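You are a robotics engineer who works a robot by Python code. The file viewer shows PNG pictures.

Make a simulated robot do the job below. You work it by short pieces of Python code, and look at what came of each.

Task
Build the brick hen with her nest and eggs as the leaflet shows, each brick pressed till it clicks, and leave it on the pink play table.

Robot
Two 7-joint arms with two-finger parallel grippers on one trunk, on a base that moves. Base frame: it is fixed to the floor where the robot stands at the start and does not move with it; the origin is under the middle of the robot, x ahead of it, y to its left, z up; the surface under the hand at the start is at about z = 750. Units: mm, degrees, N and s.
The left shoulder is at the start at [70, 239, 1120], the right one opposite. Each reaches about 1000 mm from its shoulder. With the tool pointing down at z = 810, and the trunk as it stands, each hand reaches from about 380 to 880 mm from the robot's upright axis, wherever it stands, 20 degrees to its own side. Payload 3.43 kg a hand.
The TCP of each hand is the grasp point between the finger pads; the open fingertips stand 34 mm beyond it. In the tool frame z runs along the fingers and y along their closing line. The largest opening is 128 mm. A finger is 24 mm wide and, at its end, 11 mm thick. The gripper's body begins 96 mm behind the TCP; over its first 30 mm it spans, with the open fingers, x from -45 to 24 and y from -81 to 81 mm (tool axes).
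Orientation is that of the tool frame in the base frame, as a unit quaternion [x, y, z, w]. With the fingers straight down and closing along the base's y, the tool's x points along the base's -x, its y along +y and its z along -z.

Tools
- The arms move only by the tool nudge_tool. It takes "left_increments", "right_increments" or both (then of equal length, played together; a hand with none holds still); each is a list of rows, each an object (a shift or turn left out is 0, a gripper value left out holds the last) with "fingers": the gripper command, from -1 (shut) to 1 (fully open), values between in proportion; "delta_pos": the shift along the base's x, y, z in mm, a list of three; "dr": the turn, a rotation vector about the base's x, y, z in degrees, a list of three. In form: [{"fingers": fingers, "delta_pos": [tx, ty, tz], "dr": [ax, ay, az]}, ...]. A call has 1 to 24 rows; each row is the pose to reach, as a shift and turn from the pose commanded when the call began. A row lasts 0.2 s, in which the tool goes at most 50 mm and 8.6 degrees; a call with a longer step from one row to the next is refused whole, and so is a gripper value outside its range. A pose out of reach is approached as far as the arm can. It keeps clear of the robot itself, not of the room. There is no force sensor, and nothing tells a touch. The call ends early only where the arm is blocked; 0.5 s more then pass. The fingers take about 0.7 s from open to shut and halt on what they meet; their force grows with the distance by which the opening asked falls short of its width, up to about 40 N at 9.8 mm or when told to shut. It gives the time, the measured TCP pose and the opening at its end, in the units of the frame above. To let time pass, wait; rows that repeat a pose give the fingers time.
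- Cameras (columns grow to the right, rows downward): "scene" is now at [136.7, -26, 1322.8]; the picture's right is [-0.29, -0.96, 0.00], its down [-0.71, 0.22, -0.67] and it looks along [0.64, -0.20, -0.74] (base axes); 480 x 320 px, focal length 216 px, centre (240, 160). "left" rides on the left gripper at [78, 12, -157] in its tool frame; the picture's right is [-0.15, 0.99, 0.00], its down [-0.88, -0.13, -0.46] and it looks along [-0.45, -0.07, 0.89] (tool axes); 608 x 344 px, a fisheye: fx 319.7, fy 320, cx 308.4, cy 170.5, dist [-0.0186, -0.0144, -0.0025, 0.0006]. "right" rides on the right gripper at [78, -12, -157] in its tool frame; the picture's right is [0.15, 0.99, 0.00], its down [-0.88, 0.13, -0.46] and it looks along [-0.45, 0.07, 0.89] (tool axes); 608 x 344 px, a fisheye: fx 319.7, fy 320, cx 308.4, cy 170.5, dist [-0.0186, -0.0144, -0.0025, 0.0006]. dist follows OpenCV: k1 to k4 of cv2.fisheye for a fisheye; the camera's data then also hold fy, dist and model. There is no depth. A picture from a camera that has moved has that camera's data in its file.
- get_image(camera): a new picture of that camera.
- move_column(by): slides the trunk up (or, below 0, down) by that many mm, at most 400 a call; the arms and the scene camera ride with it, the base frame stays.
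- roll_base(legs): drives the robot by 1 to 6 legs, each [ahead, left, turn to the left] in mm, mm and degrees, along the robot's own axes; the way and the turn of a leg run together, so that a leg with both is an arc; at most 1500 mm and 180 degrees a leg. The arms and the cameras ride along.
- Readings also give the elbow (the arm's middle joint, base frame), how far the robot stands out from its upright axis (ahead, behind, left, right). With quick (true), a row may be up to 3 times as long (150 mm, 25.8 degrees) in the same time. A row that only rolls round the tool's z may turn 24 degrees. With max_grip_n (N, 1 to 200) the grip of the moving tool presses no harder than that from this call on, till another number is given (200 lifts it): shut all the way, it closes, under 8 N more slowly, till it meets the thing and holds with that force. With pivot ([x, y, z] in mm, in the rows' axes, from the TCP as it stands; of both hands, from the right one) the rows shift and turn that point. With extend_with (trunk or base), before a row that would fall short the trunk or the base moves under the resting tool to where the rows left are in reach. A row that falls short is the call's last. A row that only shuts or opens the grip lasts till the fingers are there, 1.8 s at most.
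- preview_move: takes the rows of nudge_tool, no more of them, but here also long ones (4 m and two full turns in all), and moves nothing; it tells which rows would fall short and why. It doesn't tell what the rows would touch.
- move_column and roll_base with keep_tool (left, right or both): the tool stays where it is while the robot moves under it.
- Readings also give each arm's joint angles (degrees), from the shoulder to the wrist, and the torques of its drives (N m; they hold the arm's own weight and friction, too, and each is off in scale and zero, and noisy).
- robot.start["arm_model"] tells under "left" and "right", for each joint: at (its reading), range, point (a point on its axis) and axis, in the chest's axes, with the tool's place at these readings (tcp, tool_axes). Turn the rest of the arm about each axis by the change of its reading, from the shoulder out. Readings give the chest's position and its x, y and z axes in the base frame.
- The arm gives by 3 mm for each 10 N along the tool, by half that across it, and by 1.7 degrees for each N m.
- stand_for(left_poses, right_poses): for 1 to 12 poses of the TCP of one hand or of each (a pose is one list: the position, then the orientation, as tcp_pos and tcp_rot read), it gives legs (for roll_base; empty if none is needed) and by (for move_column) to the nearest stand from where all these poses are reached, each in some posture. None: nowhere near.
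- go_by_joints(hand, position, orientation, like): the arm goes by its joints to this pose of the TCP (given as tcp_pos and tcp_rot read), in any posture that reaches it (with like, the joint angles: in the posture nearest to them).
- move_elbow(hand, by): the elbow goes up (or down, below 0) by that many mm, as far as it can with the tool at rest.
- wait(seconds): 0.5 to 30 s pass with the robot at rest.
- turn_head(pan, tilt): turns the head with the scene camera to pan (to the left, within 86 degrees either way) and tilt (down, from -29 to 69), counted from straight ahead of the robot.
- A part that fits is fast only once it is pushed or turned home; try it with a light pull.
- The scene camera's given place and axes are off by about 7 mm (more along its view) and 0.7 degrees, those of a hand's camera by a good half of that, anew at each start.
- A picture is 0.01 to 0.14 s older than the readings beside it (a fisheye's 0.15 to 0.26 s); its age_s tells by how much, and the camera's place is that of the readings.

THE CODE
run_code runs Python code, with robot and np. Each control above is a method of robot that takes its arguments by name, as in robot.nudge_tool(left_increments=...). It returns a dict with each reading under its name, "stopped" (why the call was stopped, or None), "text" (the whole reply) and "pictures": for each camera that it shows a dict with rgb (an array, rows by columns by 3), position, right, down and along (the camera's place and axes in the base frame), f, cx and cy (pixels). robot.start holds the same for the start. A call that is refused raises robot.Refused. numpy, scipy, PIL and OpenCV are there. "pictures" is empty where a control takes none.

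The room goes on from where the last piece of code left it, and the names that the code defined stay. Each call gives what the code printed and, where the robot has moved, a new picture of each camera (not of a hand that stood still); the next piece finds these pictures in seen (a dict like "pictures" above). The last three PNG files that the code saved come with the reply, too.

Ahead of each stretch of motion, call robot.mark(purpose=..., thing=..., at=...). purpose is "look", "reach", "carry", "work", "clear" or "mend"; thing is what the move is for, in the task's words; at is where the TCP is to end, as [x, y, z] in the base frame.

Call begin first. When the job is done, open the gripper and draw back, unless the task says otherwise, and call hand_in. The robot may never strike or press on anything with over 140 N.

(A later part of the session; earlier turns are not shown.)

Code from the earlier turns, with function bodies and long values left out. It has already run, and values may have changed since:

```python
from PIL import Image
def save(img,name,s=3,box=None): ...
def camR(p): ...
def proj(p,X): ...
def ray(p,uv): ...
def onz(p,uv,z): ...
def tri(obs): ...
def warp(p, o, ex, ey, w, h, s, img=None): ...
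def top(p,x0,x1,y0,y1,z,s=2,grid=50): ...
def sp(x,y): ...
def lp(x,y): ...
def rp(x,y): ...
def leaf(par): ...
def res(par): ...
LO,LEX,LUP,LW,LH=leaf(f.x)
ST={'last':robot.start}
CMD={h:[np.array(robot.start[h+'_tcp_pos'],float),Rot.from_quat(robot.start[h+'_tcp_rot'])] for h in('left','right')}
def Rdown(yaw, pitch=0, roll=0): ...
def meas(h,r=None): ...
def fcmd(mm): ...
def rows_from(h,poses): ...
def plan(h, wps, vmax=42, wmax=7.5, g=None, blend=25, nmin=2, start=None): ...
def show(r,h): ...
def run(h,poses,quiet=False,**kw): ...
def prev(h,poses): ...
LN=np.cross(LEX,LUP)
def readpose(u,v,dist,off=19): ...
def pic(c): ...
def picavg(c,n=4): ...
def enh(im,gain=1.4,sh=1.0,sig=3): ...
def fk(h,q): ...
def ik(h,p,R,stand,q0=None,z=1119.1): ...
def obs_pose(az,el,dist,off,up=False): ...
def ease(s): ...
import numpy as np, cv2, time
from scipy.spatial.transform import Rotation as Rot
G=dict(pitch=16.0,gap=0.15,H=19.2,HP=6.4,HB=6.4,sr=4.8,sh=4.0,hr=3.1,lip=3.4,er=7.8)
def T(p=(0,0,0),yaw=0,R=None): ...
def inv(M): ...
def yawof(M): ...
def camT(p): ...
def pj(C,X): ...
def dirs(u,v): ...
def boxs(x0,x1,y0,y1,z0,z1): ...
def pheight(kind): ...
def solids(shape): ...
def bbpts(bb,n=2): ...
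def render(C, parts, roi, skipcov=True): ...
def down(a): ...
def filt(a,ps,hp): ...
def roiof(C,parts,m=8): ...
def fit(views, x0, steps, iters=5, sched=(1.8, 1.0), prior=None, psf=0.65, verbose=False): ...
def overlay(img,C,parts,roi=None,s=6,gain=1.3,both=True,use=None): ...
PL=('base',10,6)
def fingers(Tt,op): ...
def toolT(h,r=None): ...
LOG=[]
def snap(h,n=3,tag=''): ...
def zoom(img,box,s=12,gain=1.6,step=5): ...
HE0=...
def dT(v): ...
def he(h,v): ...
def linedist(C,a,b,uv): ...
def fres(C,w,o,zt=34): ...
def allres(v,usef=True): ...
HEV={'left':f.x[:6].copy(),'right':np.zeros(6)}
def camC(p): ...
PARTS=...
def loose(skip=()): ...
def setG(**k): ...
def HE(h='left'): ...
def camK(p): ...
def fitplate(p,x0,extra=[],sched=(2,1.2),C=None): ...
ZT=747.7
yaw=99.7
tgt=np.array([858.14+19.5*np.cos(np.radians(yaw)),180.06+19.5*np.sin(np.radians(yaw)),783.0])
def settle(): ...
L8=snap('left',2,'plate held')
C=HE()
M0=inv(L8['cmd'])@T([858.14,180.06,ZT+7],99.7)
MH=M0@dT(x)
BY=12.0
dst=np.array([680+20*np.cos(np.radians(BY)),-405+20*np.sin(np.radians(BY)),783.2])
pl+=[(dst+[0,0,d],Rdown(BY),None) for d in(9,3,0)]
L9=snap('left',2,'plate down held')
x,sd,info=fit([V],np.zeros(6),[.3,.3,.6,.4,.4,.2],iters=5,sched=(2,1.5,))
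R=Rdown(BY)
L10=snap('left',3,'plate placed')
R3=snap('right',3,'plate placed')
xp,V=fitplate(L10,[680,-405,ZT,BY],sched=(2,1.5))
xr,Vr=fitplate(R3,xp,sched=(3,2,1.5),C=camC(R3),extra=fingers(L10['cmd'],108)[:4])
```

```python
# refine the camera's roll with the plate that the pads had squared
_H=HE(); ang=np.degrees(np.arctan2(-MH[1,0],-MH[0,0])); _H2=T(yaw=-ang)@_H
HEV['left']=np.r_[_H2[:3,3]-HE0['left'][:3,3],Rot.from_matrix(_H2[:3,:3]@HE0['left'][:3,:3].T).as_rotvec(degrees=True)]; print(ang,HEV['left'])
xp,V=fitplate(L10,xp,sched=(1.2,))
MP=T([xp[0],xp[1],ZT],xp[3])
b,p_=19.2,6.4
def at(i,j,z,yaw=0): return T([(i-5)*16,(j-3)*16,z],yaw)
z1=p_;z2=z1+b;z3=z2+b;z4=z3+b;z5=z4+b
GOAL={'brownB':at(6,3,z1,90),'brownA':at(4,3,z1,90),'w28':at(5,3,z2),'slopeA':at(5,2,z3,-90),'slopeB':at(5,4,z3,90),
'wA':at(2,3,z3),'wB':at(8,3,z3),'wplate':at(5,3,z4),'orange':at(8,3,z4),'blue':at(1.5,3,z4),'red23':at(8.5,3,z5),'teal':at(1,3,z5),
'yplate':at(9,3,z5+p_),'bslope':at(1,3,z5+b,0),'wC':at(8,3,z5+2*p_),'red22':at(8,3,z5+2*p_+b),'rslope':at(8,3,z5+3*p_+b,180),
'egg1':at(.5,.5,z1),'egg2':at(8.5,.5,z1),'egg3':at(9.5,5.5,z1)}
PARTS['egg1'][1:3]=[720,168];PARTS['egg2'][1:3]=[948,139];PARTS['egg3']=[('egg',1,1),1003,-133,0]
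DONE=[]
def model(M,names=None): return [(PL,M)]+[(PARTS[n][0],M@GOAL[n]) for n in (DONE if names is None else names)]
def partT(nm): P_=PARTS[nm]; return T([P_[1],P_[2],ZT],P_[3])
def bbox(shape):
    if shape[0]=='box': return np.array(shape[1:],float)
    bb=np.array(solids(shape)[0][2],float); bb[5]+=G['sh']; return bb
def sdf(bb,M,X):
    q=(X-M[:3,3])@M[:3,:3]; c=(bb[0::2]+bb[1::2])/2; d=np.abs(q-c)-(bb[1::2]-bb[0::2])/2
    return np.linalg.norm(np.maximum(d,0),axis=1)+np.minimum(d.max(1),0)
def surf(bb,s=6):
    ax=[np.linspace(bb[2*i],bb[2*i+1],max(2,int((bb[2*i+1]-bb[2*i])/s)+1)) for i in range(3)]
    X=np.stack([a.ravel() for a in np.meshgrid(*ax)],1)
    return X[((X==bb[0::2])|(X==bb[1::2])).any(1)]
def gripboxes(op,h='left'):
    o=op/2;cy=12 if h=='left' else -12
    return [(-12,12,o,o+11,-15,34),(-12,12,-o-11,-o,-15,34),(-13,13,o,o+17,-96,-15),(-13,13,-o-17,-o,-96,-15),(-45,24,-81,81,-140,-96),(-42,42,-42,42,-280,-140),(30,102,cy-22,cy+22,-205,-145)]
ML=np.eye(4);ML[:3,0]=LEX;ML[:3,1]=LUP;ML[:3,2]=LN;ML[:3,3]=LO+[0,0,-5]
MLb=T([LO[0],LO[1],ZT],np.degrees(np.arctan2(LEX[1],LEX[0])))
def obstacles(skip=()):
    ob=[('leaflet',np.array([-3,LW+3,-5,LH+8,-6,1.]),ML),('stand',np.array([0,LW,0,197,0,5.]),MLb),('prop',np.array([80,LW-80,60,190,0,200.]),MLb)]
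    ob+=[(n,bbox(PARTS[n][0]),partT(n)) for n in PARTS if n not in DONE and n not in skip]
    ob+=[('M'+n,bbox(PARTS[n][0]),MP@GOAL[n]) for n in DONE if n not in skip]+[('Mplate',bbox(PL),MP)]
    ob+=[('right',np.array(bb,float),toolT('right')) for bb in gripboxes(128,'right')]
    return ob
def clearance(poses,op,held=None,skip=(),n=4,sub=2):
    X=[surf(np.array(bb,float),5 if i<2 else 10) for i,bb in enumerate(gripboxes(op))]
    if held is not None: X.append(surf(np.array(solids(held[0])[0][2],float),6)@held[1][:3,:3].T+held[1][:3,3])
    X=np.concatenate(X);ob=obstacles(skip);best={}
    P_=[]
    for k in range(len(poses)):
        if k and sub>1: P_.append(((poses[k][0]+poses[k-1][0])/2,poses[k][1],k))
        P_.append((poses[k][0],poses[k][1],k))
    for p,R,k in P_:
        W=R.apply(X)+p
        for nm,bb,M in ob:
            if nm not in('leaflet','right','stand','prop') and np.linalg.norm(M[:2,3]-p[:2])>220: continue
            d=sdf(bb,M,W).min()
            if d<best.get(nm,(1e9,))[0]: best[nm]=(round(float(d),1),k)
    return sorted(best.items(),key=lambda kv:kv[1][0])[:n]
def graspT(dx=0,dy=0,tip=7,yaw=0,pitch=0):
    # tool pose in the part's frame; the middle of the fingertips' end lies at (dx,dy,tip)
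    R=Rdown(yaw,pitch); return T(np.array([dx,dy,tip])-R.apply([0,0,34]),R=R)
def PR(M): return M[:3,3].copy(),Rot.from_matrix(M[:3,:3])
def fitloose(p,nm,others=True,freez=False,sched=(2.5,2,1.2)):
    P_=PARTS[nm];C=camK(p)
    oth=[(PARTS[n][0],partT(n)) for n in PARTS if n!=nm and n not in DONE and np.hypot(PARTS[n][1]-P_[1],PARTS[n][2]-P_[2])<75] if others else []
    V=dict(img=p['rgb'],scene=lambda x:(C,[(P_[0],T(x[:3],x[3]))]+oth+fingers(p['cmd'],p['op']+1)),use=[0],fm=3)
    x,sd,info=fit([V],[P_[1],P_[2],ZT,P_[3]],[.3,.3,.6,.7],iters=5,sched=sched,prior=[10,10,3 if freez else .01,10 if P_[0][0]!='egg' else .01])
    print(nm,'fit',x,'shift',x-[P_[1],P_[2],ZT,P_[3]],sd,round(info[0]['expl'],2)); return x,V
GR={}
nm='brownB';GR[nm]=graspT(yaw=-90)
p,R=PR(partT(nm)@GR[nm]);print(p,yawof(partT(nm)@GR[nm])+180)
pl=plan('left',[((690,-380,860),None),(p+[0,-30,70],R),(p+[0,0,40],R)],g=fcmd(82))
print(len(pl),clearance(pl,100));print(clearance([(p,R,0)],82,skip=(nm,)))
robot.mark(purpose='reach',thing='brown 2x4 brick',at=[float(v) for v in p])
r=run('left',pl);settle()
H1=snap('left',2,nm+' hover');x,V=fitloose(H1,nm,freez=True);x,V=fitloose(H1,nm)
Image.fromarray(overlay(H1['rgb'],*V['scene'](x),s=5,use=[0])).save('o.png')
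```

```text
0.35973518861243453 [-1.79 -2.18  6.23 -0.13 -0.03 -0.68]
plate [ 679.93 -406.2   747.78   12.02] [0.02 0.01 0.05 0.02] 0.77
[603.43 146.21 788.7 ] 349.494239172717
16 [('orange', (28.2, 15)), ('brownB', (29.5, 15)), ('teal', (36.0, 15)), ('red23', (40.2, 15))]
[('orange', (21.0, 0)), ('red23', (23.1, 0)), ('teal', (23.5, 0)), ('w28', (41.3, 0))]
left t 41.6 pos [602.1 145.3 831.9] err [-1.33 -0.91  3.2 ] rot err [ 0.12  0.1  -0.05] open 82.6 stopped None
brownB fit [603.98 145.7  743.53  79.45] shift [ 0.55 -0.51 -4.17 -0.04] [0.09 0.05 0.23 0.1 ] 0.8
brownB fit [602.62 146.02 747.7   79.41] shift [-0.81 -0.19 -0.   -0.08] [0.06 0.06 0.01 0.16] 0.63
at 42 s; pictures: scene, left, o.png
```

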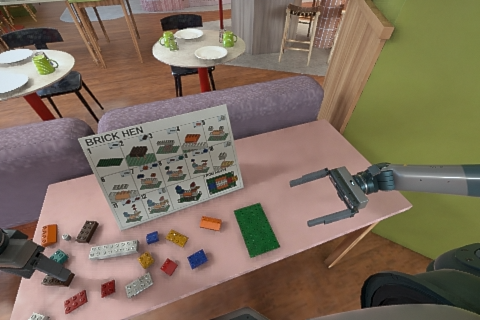

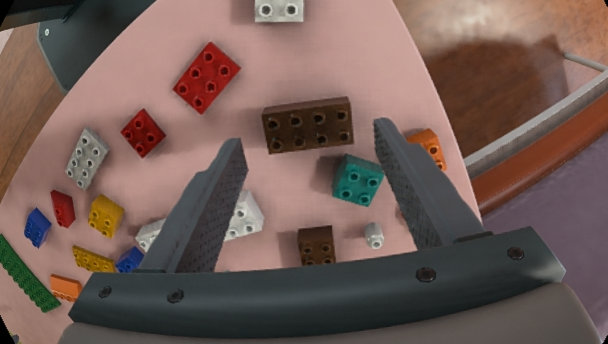

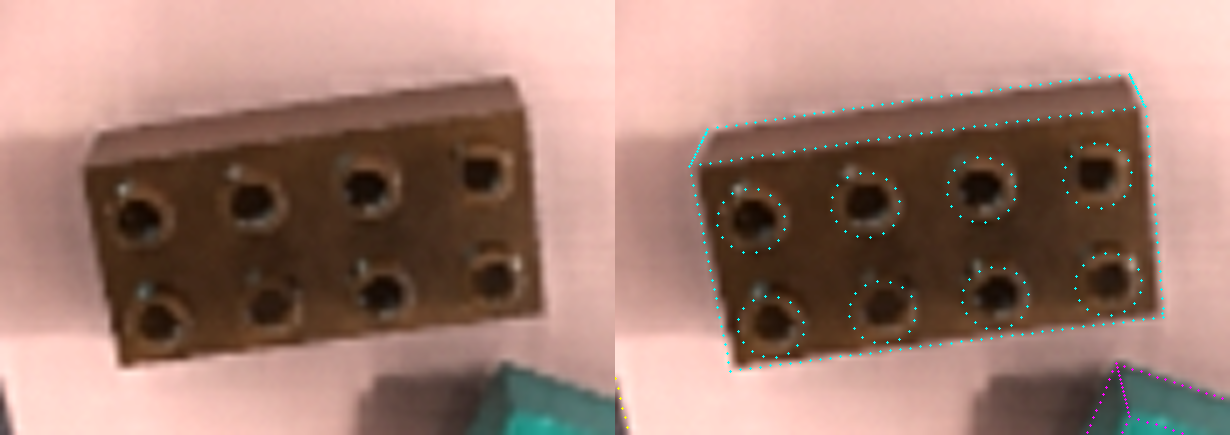

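```python
ZB=1.4   # reading minus true height in my table frame
def tcpyaw(R): return (np.degrees(np.arctan2(R.as_matrix()[1,0],R.as_matrix()[0,0]))+360)%360-180
def look_loose(nm,save_=True):
    p=snap('left',2,nm+' hover')
    dz=p['T'][2,3]-p['cmd'][2,3]-ZB
    x,V=fitloose(p,nm,freez=True)
    zs=0.5*(ZT-dz)+0.5*(x[2]+0.7) if PARTS[nm][0][0]!='egg' else ZT-dz
    C=camK(p);Xc=np.array([x[0],x[1],x[2]+15]);d=Xc-C[:3,3];Xc=Xc+d*(zs-x[2])/d[2]
    PARTS[nm][1:4]=[Xc[0],Xc[1],x[3]];print('table here in command frame',round(zs,1),'(reading says',round(ZT-dz,1),') pose',np.array(PARTS[nm][1:4]))
    if save_: Image.fromarray(overlay(p['rgb'],*V['scene'](x),s=5,use=[0])).save('o.png')
    return zs
def grip(nm,zs,width,op,thing):
    M=partT(nm);M[2,3]=zs;p,R=PR(M@GR[nm])
    robot.mark(purpose='reach',thing=thing,at=[float(v) for v in p])
    pl=plan('left',[(p+[0,0,8],R)],vmax=22,g=fcmd(op))+[(p+[0,0,2],R,fcmd(op)),(p,R,fcmd(op)),(p,R,fcmd(max(width-12,0)))]
    r=run('left',pl); return r
def carry(nm,thing,via=[],hov=9.5,off=(0,0),zc=None,dry=False,lift=None):
    MHd=inv(GR[nm]); Tg=MP@T([off[0],off[1],0])@GOAL[nm]@GR[nm]; p,R=PR(Tg); p=p+[0,0,hov]
    zc=zc or max(855,p[2]+35)
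    p0,R0_=CMD['left']
    wps=[(lift if lift is not None else [p0[0],p0[1],max(p0[2]+55,850)],None)]+via+[([p[0],p[1],zc],R),(p+[0,0,10],R)]
    pl=plan('left',wps,blend=35)+[(p+[0,0,3],R,None),(p,R,None)]
    print(len(pl),'rows; clear',clearance(pl[1:-2],ST['last']['left_opening'],held=(PARTS[nm][0],MHd),skip=(nm,)))
    if dry: return pl
    robot.mark(purpose='carry',thing=thing,at=[float(v) for v in p-[0,0,hov]])
    r=run('left',pl);settle();return r
nm='brownB';PARTS[nm][1:4]=[603.3,145.8,79.45]
grip(nm,745.6,64,80,'brown 2x4 brick')
carry(nm,'brown 2x4 brick',via=[((640,-100,860),Rdown(0))])
H2=snap('left',3,nm+' over');H2r=snap('right',3,nm+' over')
sc=model(MP)+[(PARTS[nm][0],H2['cmd']@inv(GR[nm]))]+fingers(H2['cmd'],H2['op']+1)
Image.fromarray(overlay(H2['rgb'],camK(H2),sc,s=4,roi=[190,0,420,250])).save('o.png')
Image.fromarray(overlay(H2r['rgb'],camC(H2r),sc,s=4,roi=[190,60,420,200])).save('o2.png')
```

```text
left t 44.4 pos [604.2 147.2 787.8] err [0.9 1.4 1.2] rot err [0.24 0.09 0.11] open 62.7 stopped None
19 rows; clear [('Mplate', (15.0, 15)), ('teal', (30.9, 0)), ('w28', (42.4, 2)), ('slopeB', (43.9, 12))]
left t 48.5 pos [ 694.8 -401.9  805.6] err [-0.78  0.97  1.  ] rot err [-0.23 -0.02  0.38] open 62.7 stopped None
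at 49 s; pictures: scene, left, o.png, o2.png
```

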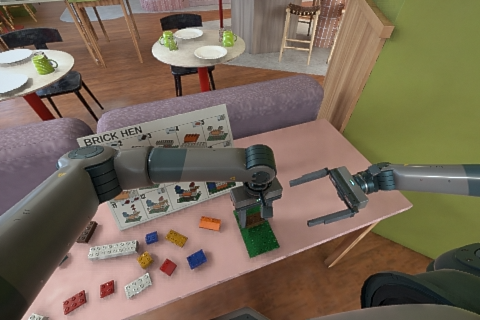

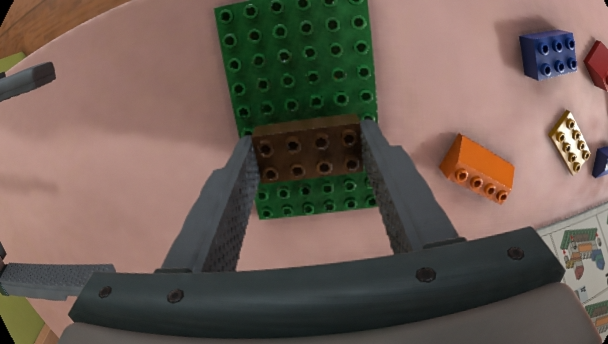

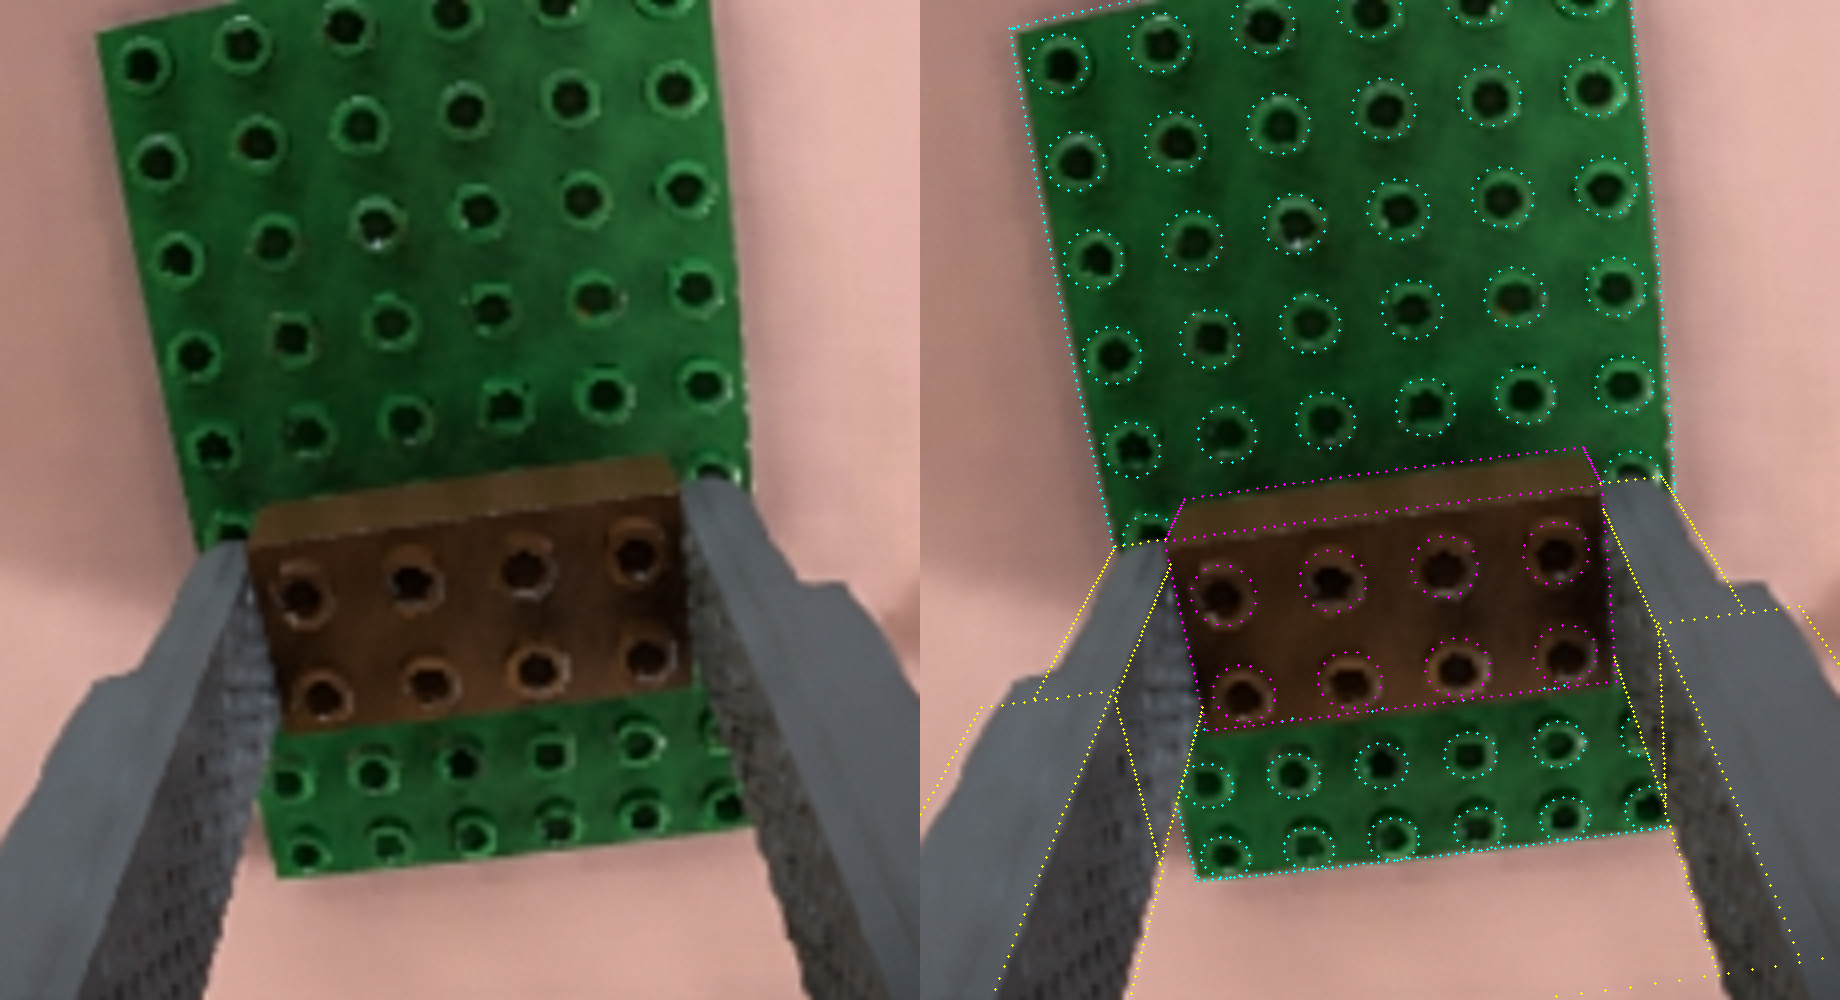

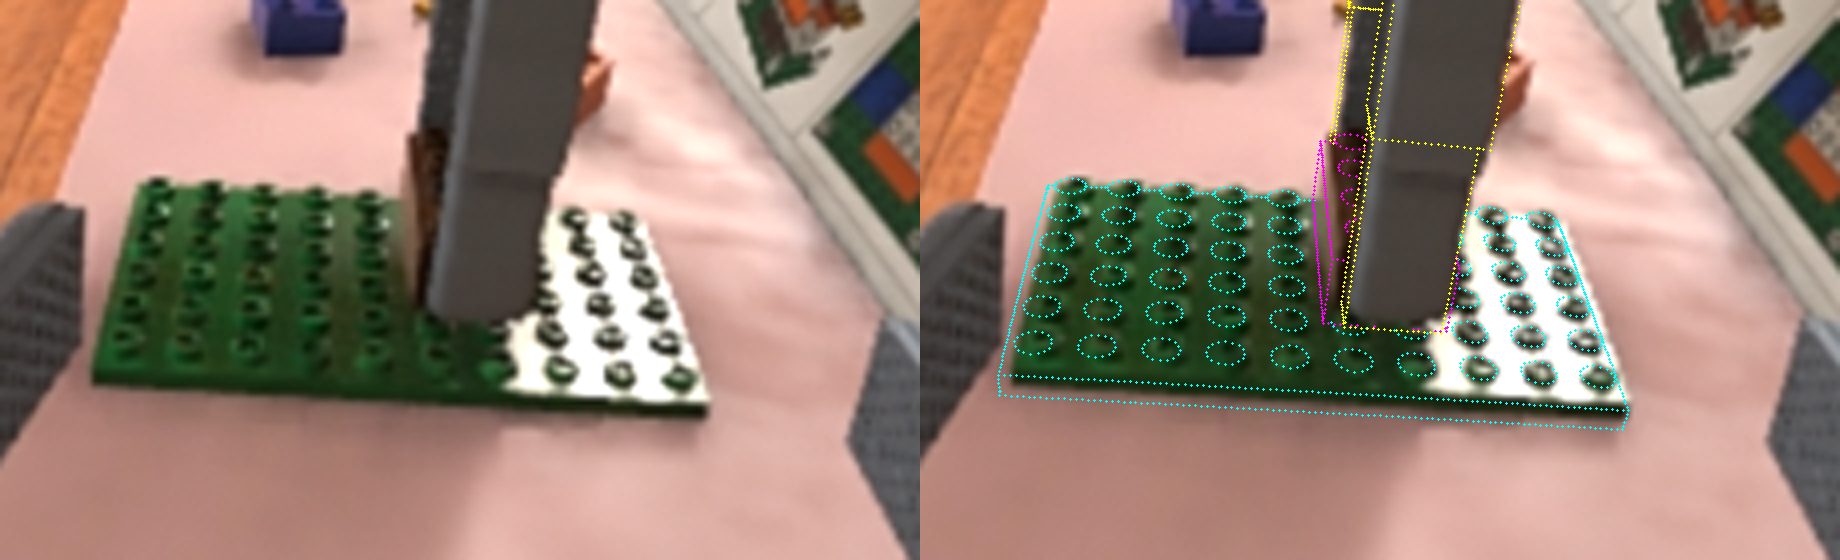

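```python
def fingers(Tt,op):
    o=op/2
    return [(('box',-12,12,o,o+11,-12,34),Tt),(('box',-12,12,-o-11,-o,-12,34),Tt),(('box',-13,13,o,o+16,-96,-12),Tt),(('box',-13,13,-o-16,-o,-96,-12),Tt),(('box',-45,24,-81,81,-126,-96),Tt)]
HELD={}
def measure(nm,p=None,sched=(1.8,1.1),fitheld=True,zprior=1.0,img=True,s=4,full=False):
    global MP
    p=p or snap('left',3,nm+' measure'); Tt=p['cmd'];C=camK(p);sh=PARTS[nm][0];fg=fingers(Tt,p['op']+1.2)
    Mh=Tt@HELD.get(nm,inv(GR[nm]));M0=MP.copy();M0[2,3]=ZT;n=len(DONE)+1
    Vm=dict(img=p['rgb'],scene=lambda x:(C,model(M0@T(x[:3],x[3]))+[(sh,Mh)]+fg),use=list(range(n)),fm=3)
    xm,sdm,im=fit([Vm],np.zeros(4),[.25,.25,.5,.2],iters=4,sched=sched); Mm=M0@T(xm[:3],xm[3])
    msg=''
    if fitheld:
        Mh0=Mh
        Vh=dict(img=p['rgb'],scene=lambda x:(C,model(Mm)+[(sh,Mh0@dT([x[0],x[1],x[2],x[4],x[5],x[3]]))]+fg),use=[n],fm=1)
        tp=2 if full else .01
        xh,sdh,ih=fit([Vh],np.zeros(6),[.25,.25,.5,.5,.7,.7],iters=5,sched=sched,prior=[5,5,zprior,.01 if sh[0]=='egg' else .3,tp,tp]); Mh=Mh0@dT([xh[0],xh[1],xh[2],xh[4],xh[5],xh[3]]);HELD[nm]=inv(Tt)@Mh
        msg='held moved %s sd %s expl %.2f; in tool %s'%(xh,sdh[:4],ih[0]['expl'],HELD[nm][:3,3])
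    E=inv(Mm)@Mh; e=E[:3,3]-GOAL[nm][:3,3]; ey=(yawof(E)-yawof(GOAL[nm])+180)%360-180
    print('model moved',xm,'expl %.2f'%im[0]['expl'],'at',Mm[:3,3],round(yawof(Mm),2));print(msg);print('ERROR along,across,height',e,'yaw %.2f'%ey)
    MP=Mm
    if img:
        parts=model(Mm)+[(sh,Mh)]+fg
        Image.fromarray(overlay(p['rgb'],C,parts,s=s,roi=[200,20,410,230],gain=1.5)).save('o.png')
    return e,ey
e,ey=measure(nm,H2)
print('with tilt');hs=HELD[nm];e2=measure(nm,H2,full=True,zprior=5,img=False);HELD[nm]=hs
```

```text
model moved [ 0.6   0.04 -1.2  -0.16] expl 0.72 at [ 680.5  -406.04  746.5 ] 11.85
held moved [-0.08 -0.65  0.62  0.07 -0.   -0.  ] sd [0.05 0.12 0.27 0.1 ] expl 0.61; in tool [-0.65 -0.08 40.38]
ERROR along,across,height [ 0.05 -0.07 11.32] yaw 0.23
with tilt
model moved [ 0.   -0.   -1.21  0.  ] expl 0.73 at [ 680.51 -406.04  746.49] 11.85
held moved [-0.02 -0.06  0.14 -0.01 -0.4   0.07] sd [0.14 0.13 0.28 0.15] expl 0.61; in tool [-0.71 -0.1  40.24]
ERROR along,across,height [ 0.11 -0.09 11.47] yaw 0.22
at 49 s; pictures: o.png
```

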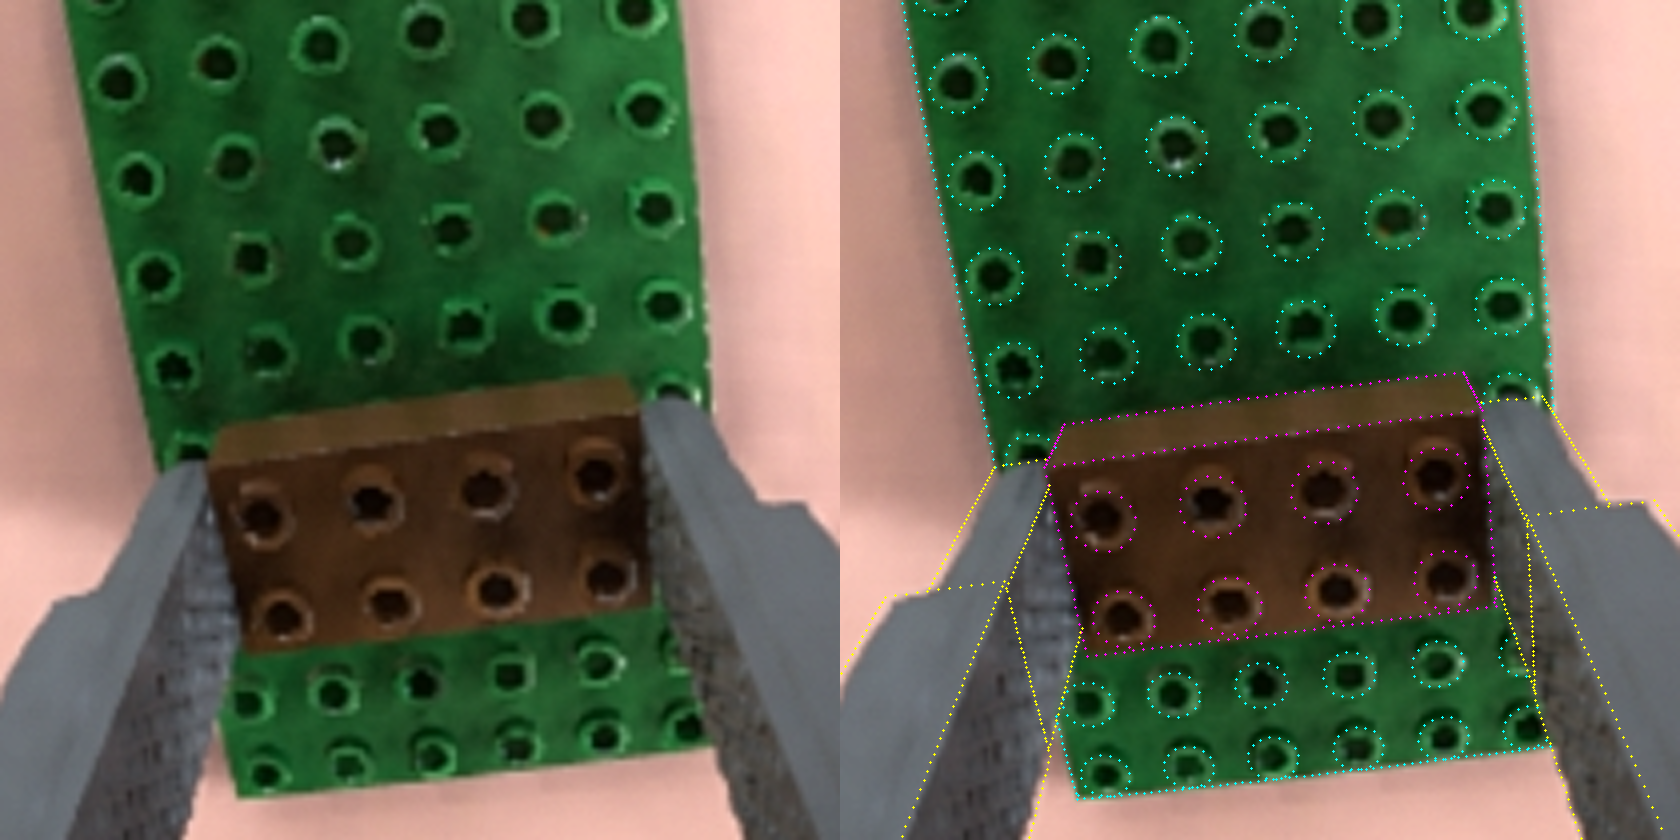

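```python
def seatpose(nm,e,ey):
    # command pose that puts the held part exactly on its seat
    p0,R0_=CMD['left']; Tt=T(p0,R=R0_); Mh=Tt@HELD[nm]; c=Mh[:3,3]
    Rz=Rot.from_euler('z',-ey,degrees=True); d=-MP[:3,:3]@e
    return c+d+Rz.apply(p0-c),Rz*R0_
SP,SR=seatpose(nm,e,ey);print(SP)
robot.mark(purpose='work',thing='brown 2x4 brick',at=[float(v) for v in SP])
r=run('left',[(SP+[0,0,d],SR,None) for d in(8,5.5,3.5,1.5,0)]);settle();show(ST['last'],'left');print(ST['last']['left_joint torques'])
e1=measure(nm,fitheld=True,zprior=.3)
```

```text
[ 695.51 -402.81  793.28]
left t 50.1 pos [ 694.6 -401.7  798.5] err [-0.91  1.11  5.22] rot err [0.   0.   0.03] open 62.7 stopped None
left t 50.6 pos [ 694.2 -402.3  797. ] err [-1.31  0.51  3.72] rot err [-0.13  0.1   0.03] open 62.7 stopped None
[19.91, -4.11, 6.24, 3.69, -0.2, 0.12, -0.15]
model moved [-0.38 -0.   -3.76 -0.08] expl 0.70 at [ 680.14 -406.12  743.94] 11.77
held moved [-0.01 -0.04  0.04  0.03 -0.    0.  ] sd [0.05 0.09 0.2  0.1 ] expl 0.61; in tool [-0.69 -0.09 40.34]
ERROR along,across,height [0.42 0.01 2.6 ] yaw 0.11
at 51 s; pictures: scene, left, o.png
```

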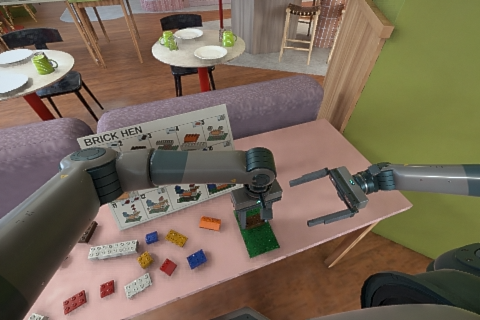

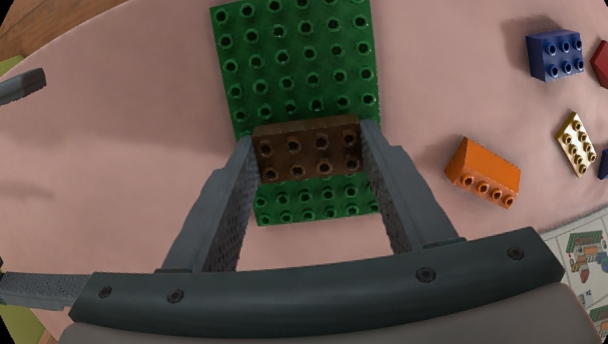

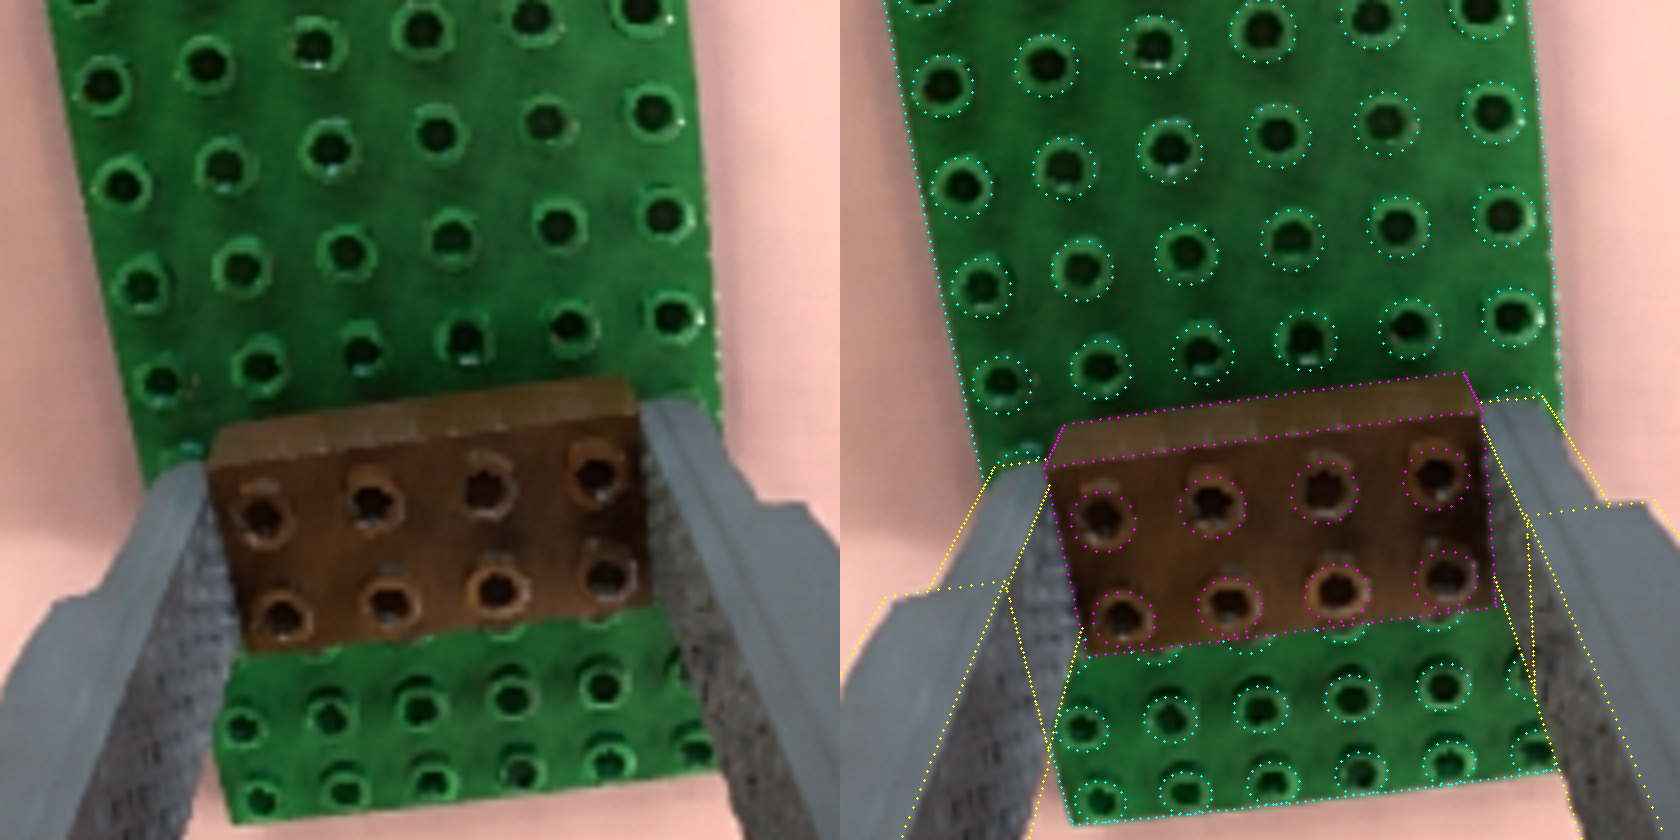

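```python
r=run('left',[(SP+[0,0,d],SR,None) for d in(-2,-4)]);settle();show(ST['last'],'left');print(ST['last']['left_joint torques'])
e1=measure(nm,fitheld=True,zprior=.3,img=False)
```

```text
left t 51.2 pos [ 694.2 -402.4  796.7] err [-1.31  0.41  7.42] rot err [0.   0.   0.03] open 62.7 stopped None
left t 51.7 pos [ 694.2 -402.3  796.6] err [-1.31  0.51  7.32] rot err [-0.13  0.1   0.03] open 62.7 stopped None
[17.55, -3.38, 4.0, 3.11, -0.47, -0.34, -0.12]
model moved [-0.01  0.01 -7.41  0.02] expl 0.71 at [ 680.12 -406.11  740.29] 11.79
held moved [ 0.01  0.01  0.1   0.01 -0.   -0.  ] sd [0.05 0.09 0.21 0.11] expl 0.61; in tool [-0.68 -0.08 40.25]
ERROR along,across,height [0.42 0.02 2.34] yaw 0.11
at 52 s; pictures: scene
```

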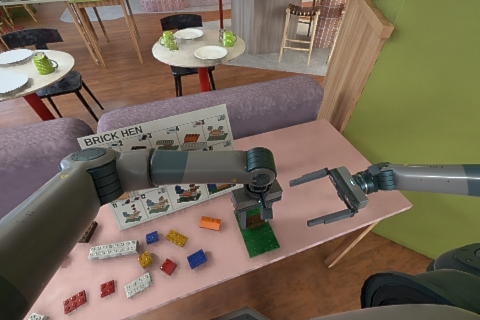

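```python
r=run('left',[(SP+[0,0,d],SR,None) for d in(-6,-8)]);settle();show(ST['last'],'left');print(ST['last']['left_joint torques'])
MP[2,3]=ZT
def measure2(nm,**k):
    global ZT
    z=ZT; ZT=z-(ST['last']['left_tcp_pos'][2]-CMD['left'][0][2]-0.2)
    try: return measure(nm,**k)
    finally: ZT=z
e1=measure2(nm,fitheld=True,zprior=.5,img=False)
```

```text
left t 52.3 pos [ 695.3 -402.3  794.9] err [-0.21  0.51  9.62] rot err [-0.01  0.11  0.03] open 62.7 stopped None
left t 52.8 pos [ 695.3 -402.3  794.9] err [-0.21  0.51  9.62] rot err [-0.01  0.11  0.03] open 62.7 stopped None
[17.07, -2.48, 2.95, 2.83, -0.66, -0.4, -0.09]
model moved [-0.02 -0.02  0.61 -0.02] expl 0.71 at [ 680.11 -406.14  738.89] 11.77
held moved [ 0.    0.09  0.03 -0.03 -0.    0.  ] sd [0.05 0.08 0.19 0.1 ] expl 0.62; in tool [-0.6  -0.08 40.22]
ERROR along,across,height [ 0.36  0.04 -0.22] yaw 0.09
at 53 s; pictures: scene
```

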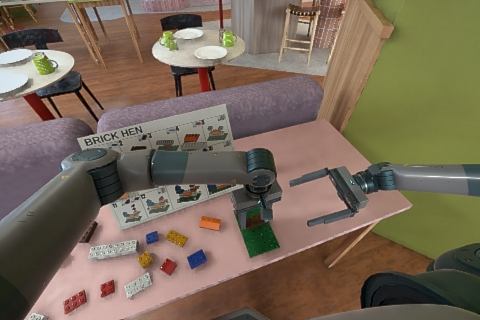

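```python
r=run('left',[(SP+[0,0,d],SR,None) for d in(-3,1,3.5)]);settle();show(ST['last'],'left');print(ST['last']['left_joint torques'])
e1=measure2(nm,fitheld=False,img=False) 
Rp=snap('right',2)
a=np.concatenate([zoom(H2r['rgb'],(200,120,380,180),9,1.3,20),zoom(Rp['rgb'],(200,120,380,180),9,1.3,20)],0);Image.fromarray(a).save('o.png')
```

```text
left t 54.0 pos [ 694.4 -402.   798. ] err [-1.11  0.81  1.22] rot err [-0.13  0.1   0.03] open 62.7 stopped None
left t 54.5 pos [ 694.5 -402.5  798.1] err [-1.01  0.31  1.32] rot err [-0.13  0.1   0.03] open 62.7 stopped None
[23.26, -5.12, 9.04, 5.1, -0.21, 0.14, -0.08]
model moved [-0.01 -0.    3.77  0.01] expl 0.71 at [ 680.1  -406.14  750.35] 11.79

ERROR along,across,height [ 0.36  0.04 -0.19] yaw 0.08
at 54 s; pictures: scene, o.png
```

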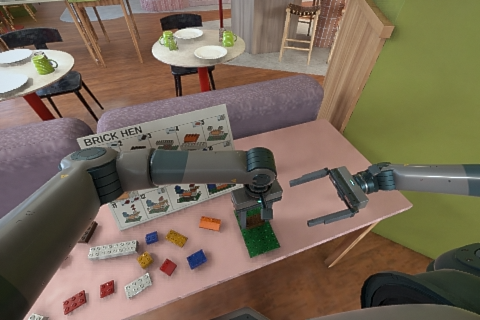

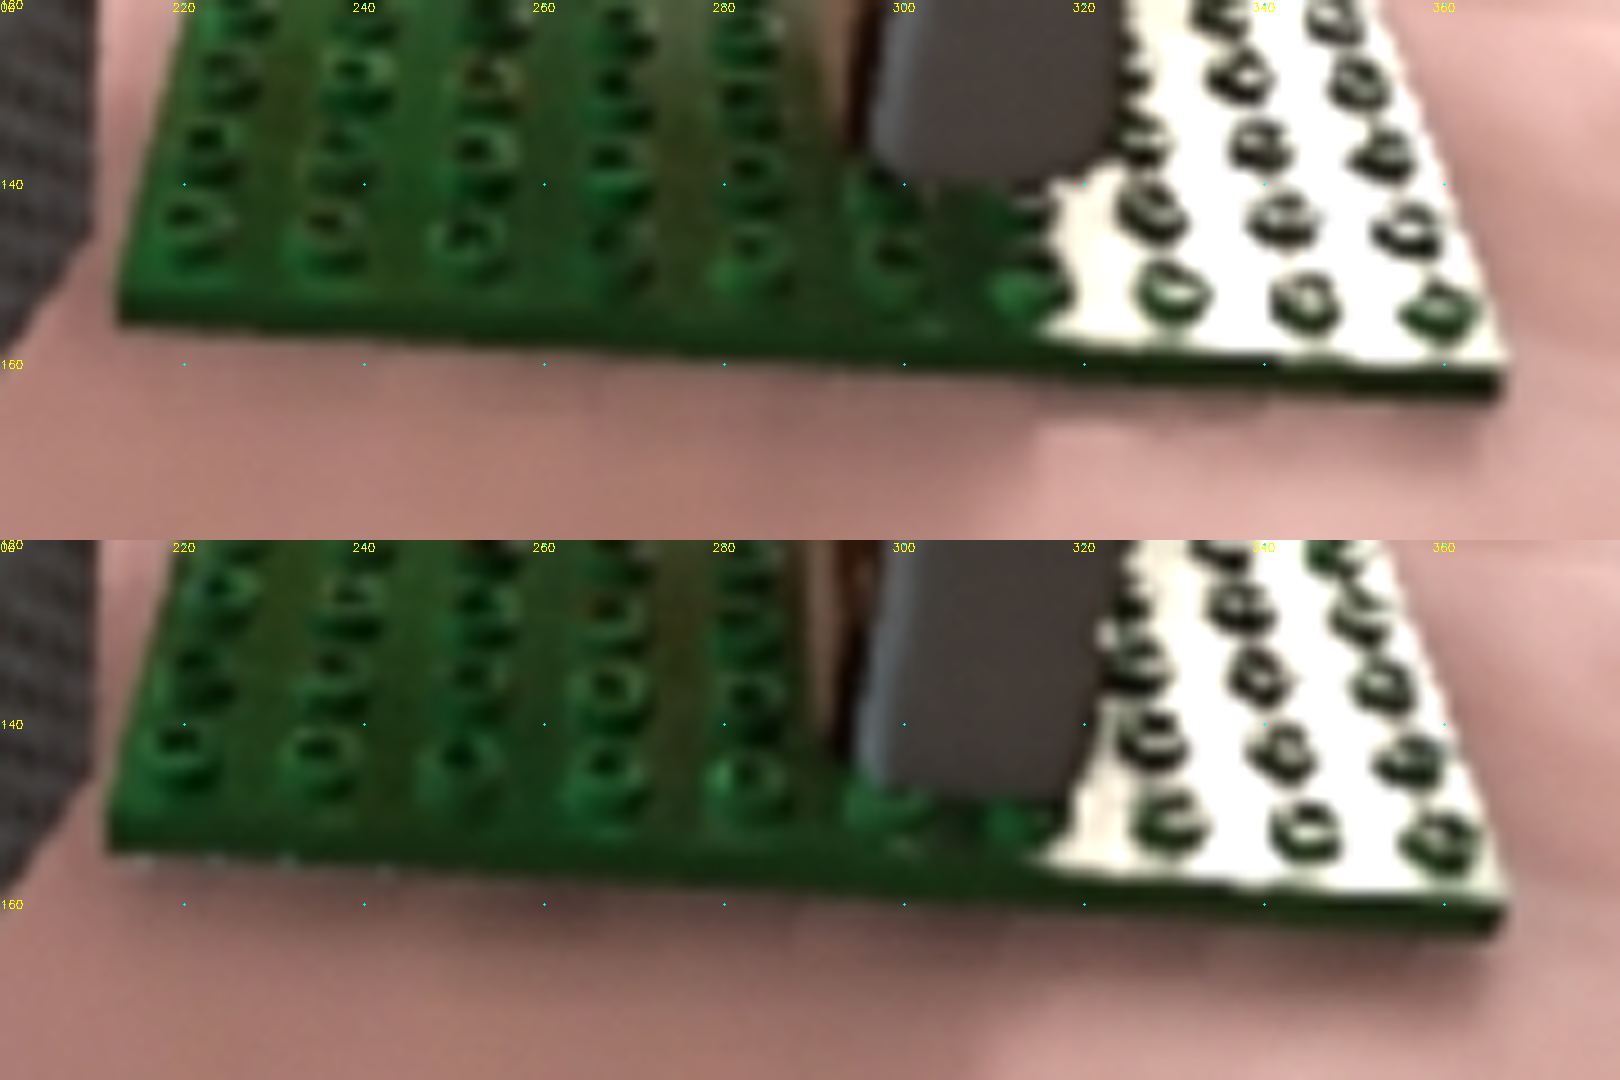

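```python
def release_and_go(nm,nxt,thing,thing2,op_rel,op,via=[],hov=40,up=45,dry=False,zc=None,endvia=None):
    global MP
    rel=[(SP+[0,0,1],SR,None),(SP+[0,0,-0.3],SR,None),(SP+[0,0,-0.3],SR,fcmd(op_rel))]
    if nm not in DONE: DONE.append(nm)
    MP[2,3]=ZT
    p,R=PR(partT(nxt)@GR[nxt]); top_=max([GOAL[n][2,3]+24 for n in DONE])+ZT+34+22
    zc=zc or max(855,top_)
    wps=[([SP[0],SP[1],max(SP[2]+up,zc)],None)]+via+[(endvia if endvia is not None else [p[0],p[1],max(p[2]+hov+30,0)],R),(p+[0,0,hov],R)]
    pl=plan('left',wps,start=[SP,SR],g=lambda k,n:fcmd(op_rel if k<3 else op),blend=30)
    print(len(pl),'rows; clear',clearance(pl[2:],max(op,op_rel)),'at grip',clearance([(p,R,0)],op,skip=(nxt,)))
    if dry: return pl
    robot.mark(purpose='clear',thing=thing,at=[float(v) for v in SP])
    run('left',rel,quiet=True)
    robot.mark(purpose='reach',thing=thing2,at=[float(v) for v in p])
    r=run('left',pl);settle();show(ST['last'],'left');return r
GR['brownA']=graspT(yaw=90); GOAL['brownA']=at(4,3,z1,-90)
print(tcpyaw(PR(partT('brownA')@GR['brownA'])[1]),tcpyaw(PR(MP@GOAL['brownA']@GR['brownA'])[1]))
release_and_go('brownB','brownA','brown 2x4 brick','brown 2x4 brick',78,78,via=[((660,-10,860),Rdown(60))])
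zs=look_loose('brownA')
```

```text
80.55942318479015 11.787969511921403
16 rows; clear [('leaflet', (15.7, 10)), ('brownA', (24.4, 13)), ('teal', (33.9, 13)), ('w28', (37.2, 13))] at grip [('teal', (24.7, 0)), ('w28', (29.0, 0)), ('egg1', (33.5, 0)), ('leaflet', (34.9, 0))]
left t 59.1 pos [729.9 113.9 828. ] err [-1.51  0.93 -0.7 ] rot err [0.1  0.24 0.2 ] open 77.6 stopped None
left t 59.6 pos [729.9 113.8 827.8] err [-1.51  0.83 -0.9 ] rot err [0.17 0.15 0.27] open 77.6 stopped None
brownA fit [733.22 112.86 747.8  -10.37] shift [ 1.81 -0.11  0.1  -0.93] [0.04 0.08 0.22 0.1 ] 0.68
table here in command frame 749.3 (reading says 750.0 ) pose [733.06 112.37 -10.37]
at 60 s; pictures: scene, left, o.png
```

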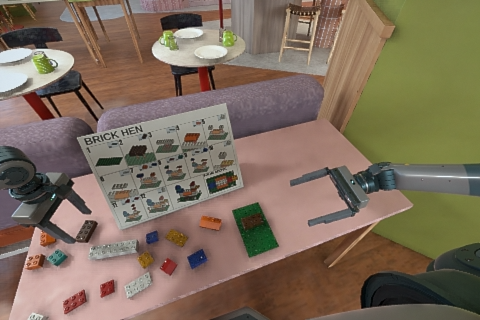

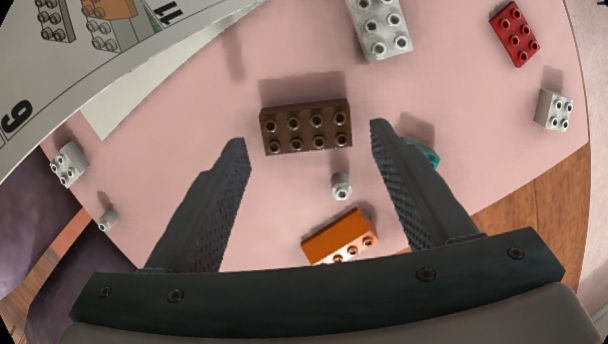

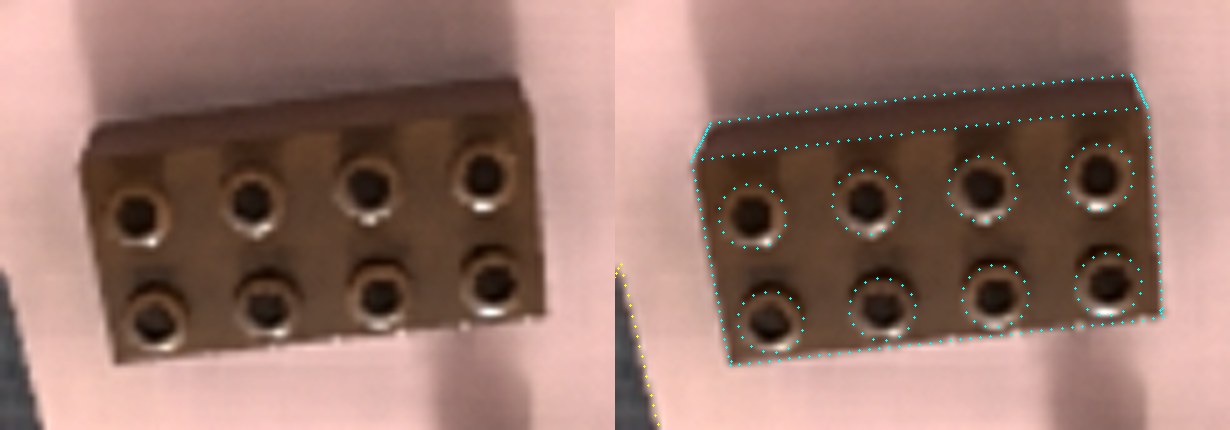

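```python
nm='brownA'
grip(nm,zs,64,78,'brown 2x4 brick')
carry(nm,'brown 2x4 brick',via=[((650,30,862),Rdown(62)),((640,-200,862),Rdown(30))],off=(-2.5,0),hov=9)
e,ey=measure2(nm)
```

```text
left t 61.5 pos [732.  113.8 791.9] err [-1.06  1.43  1.65] rot err [ 0.15 -0.18  0.14] open 62.2 stopped None
19 rows; clear [('MbrownB', (2.8, 15)), ('Mplate', (14.5, 15)), ('leaflet', (28.5, 0)), ('w28', (36.7, 0))]
left t 65.7 pos [ 661.4 -409.1  805. ] err [-0.59  0.82  0.9 ] rot err [-0.23 -0.02 -0.2 ] open 62.2 stopped None
model moved [ 2.3   1.05 -0.01  0.99] expl 0.14 at [ 682.14 -404.64  746.89] 12.78
held moved [ 0.13  0.79 -1.22  0.37  0.   -0.  ] sd [0.06 0.13 0.31 0.11] expl 0.55; in tool [-0.79 -0.13 42.22]
ERROR along,across,height [-4.03 -0.83  8.59] yaw -0.63
at 66 s; pictures: scene, left, o.png
```

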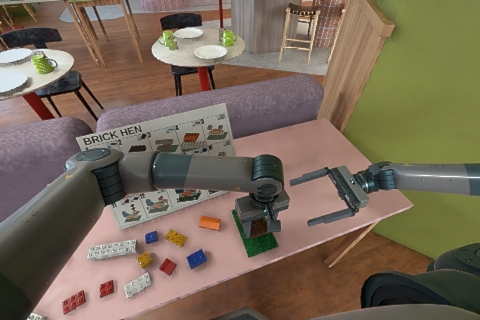

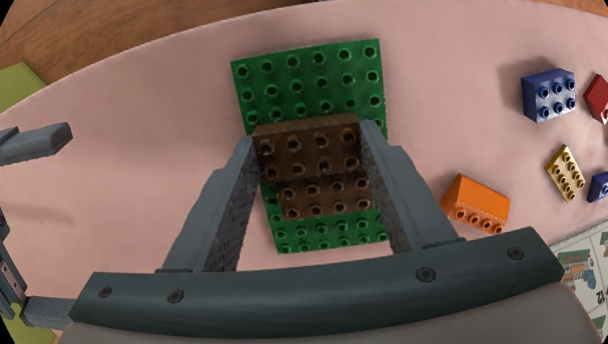

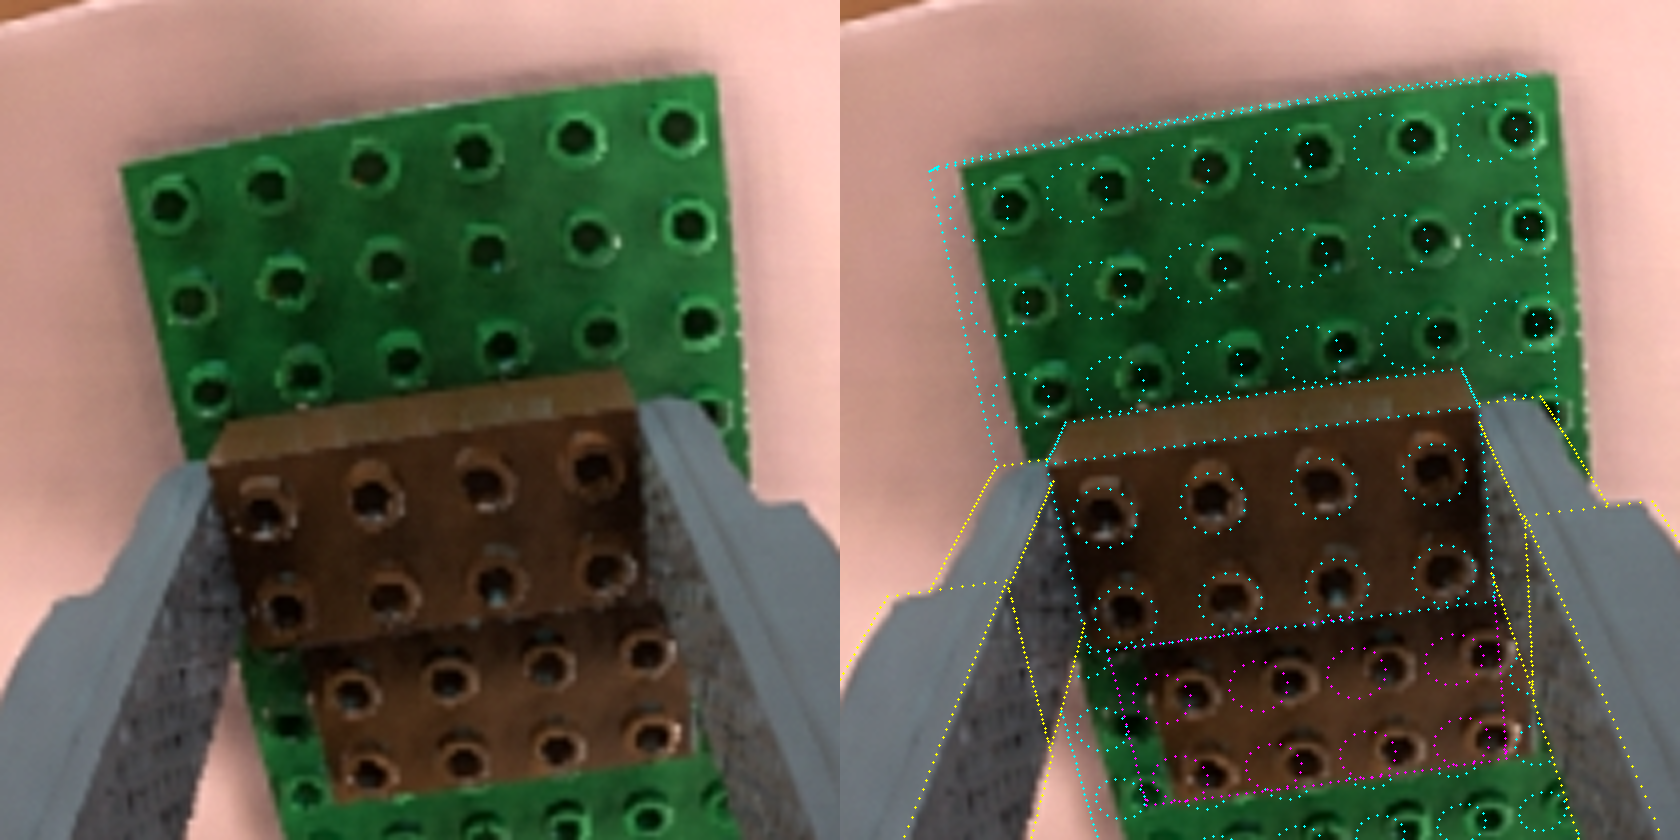

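```python
MP=T([680.1,-406.1,ZT],11.8)@T([2.3,6.5,0])
e,ey=measure2(nm,p=LOG[-1],sched=(3,2,1.2))
```

```text
model moved [-0.03 -0.31 -0.11  1.14] expl 0.69 at [ 681.05 -399.58  746.79] 12.94
held moved [ 0.    0.08 -0.38  0.08 -0.    0.  ] sd [0.06 0.13 0.31 0.11] expl 0.57; in tool [-0.87 -0.13 42.61]
ERROR along,across,height [-4.03 -5.96  8.3 ] yaw -0.70
at 66 s; pictures: o.png
```

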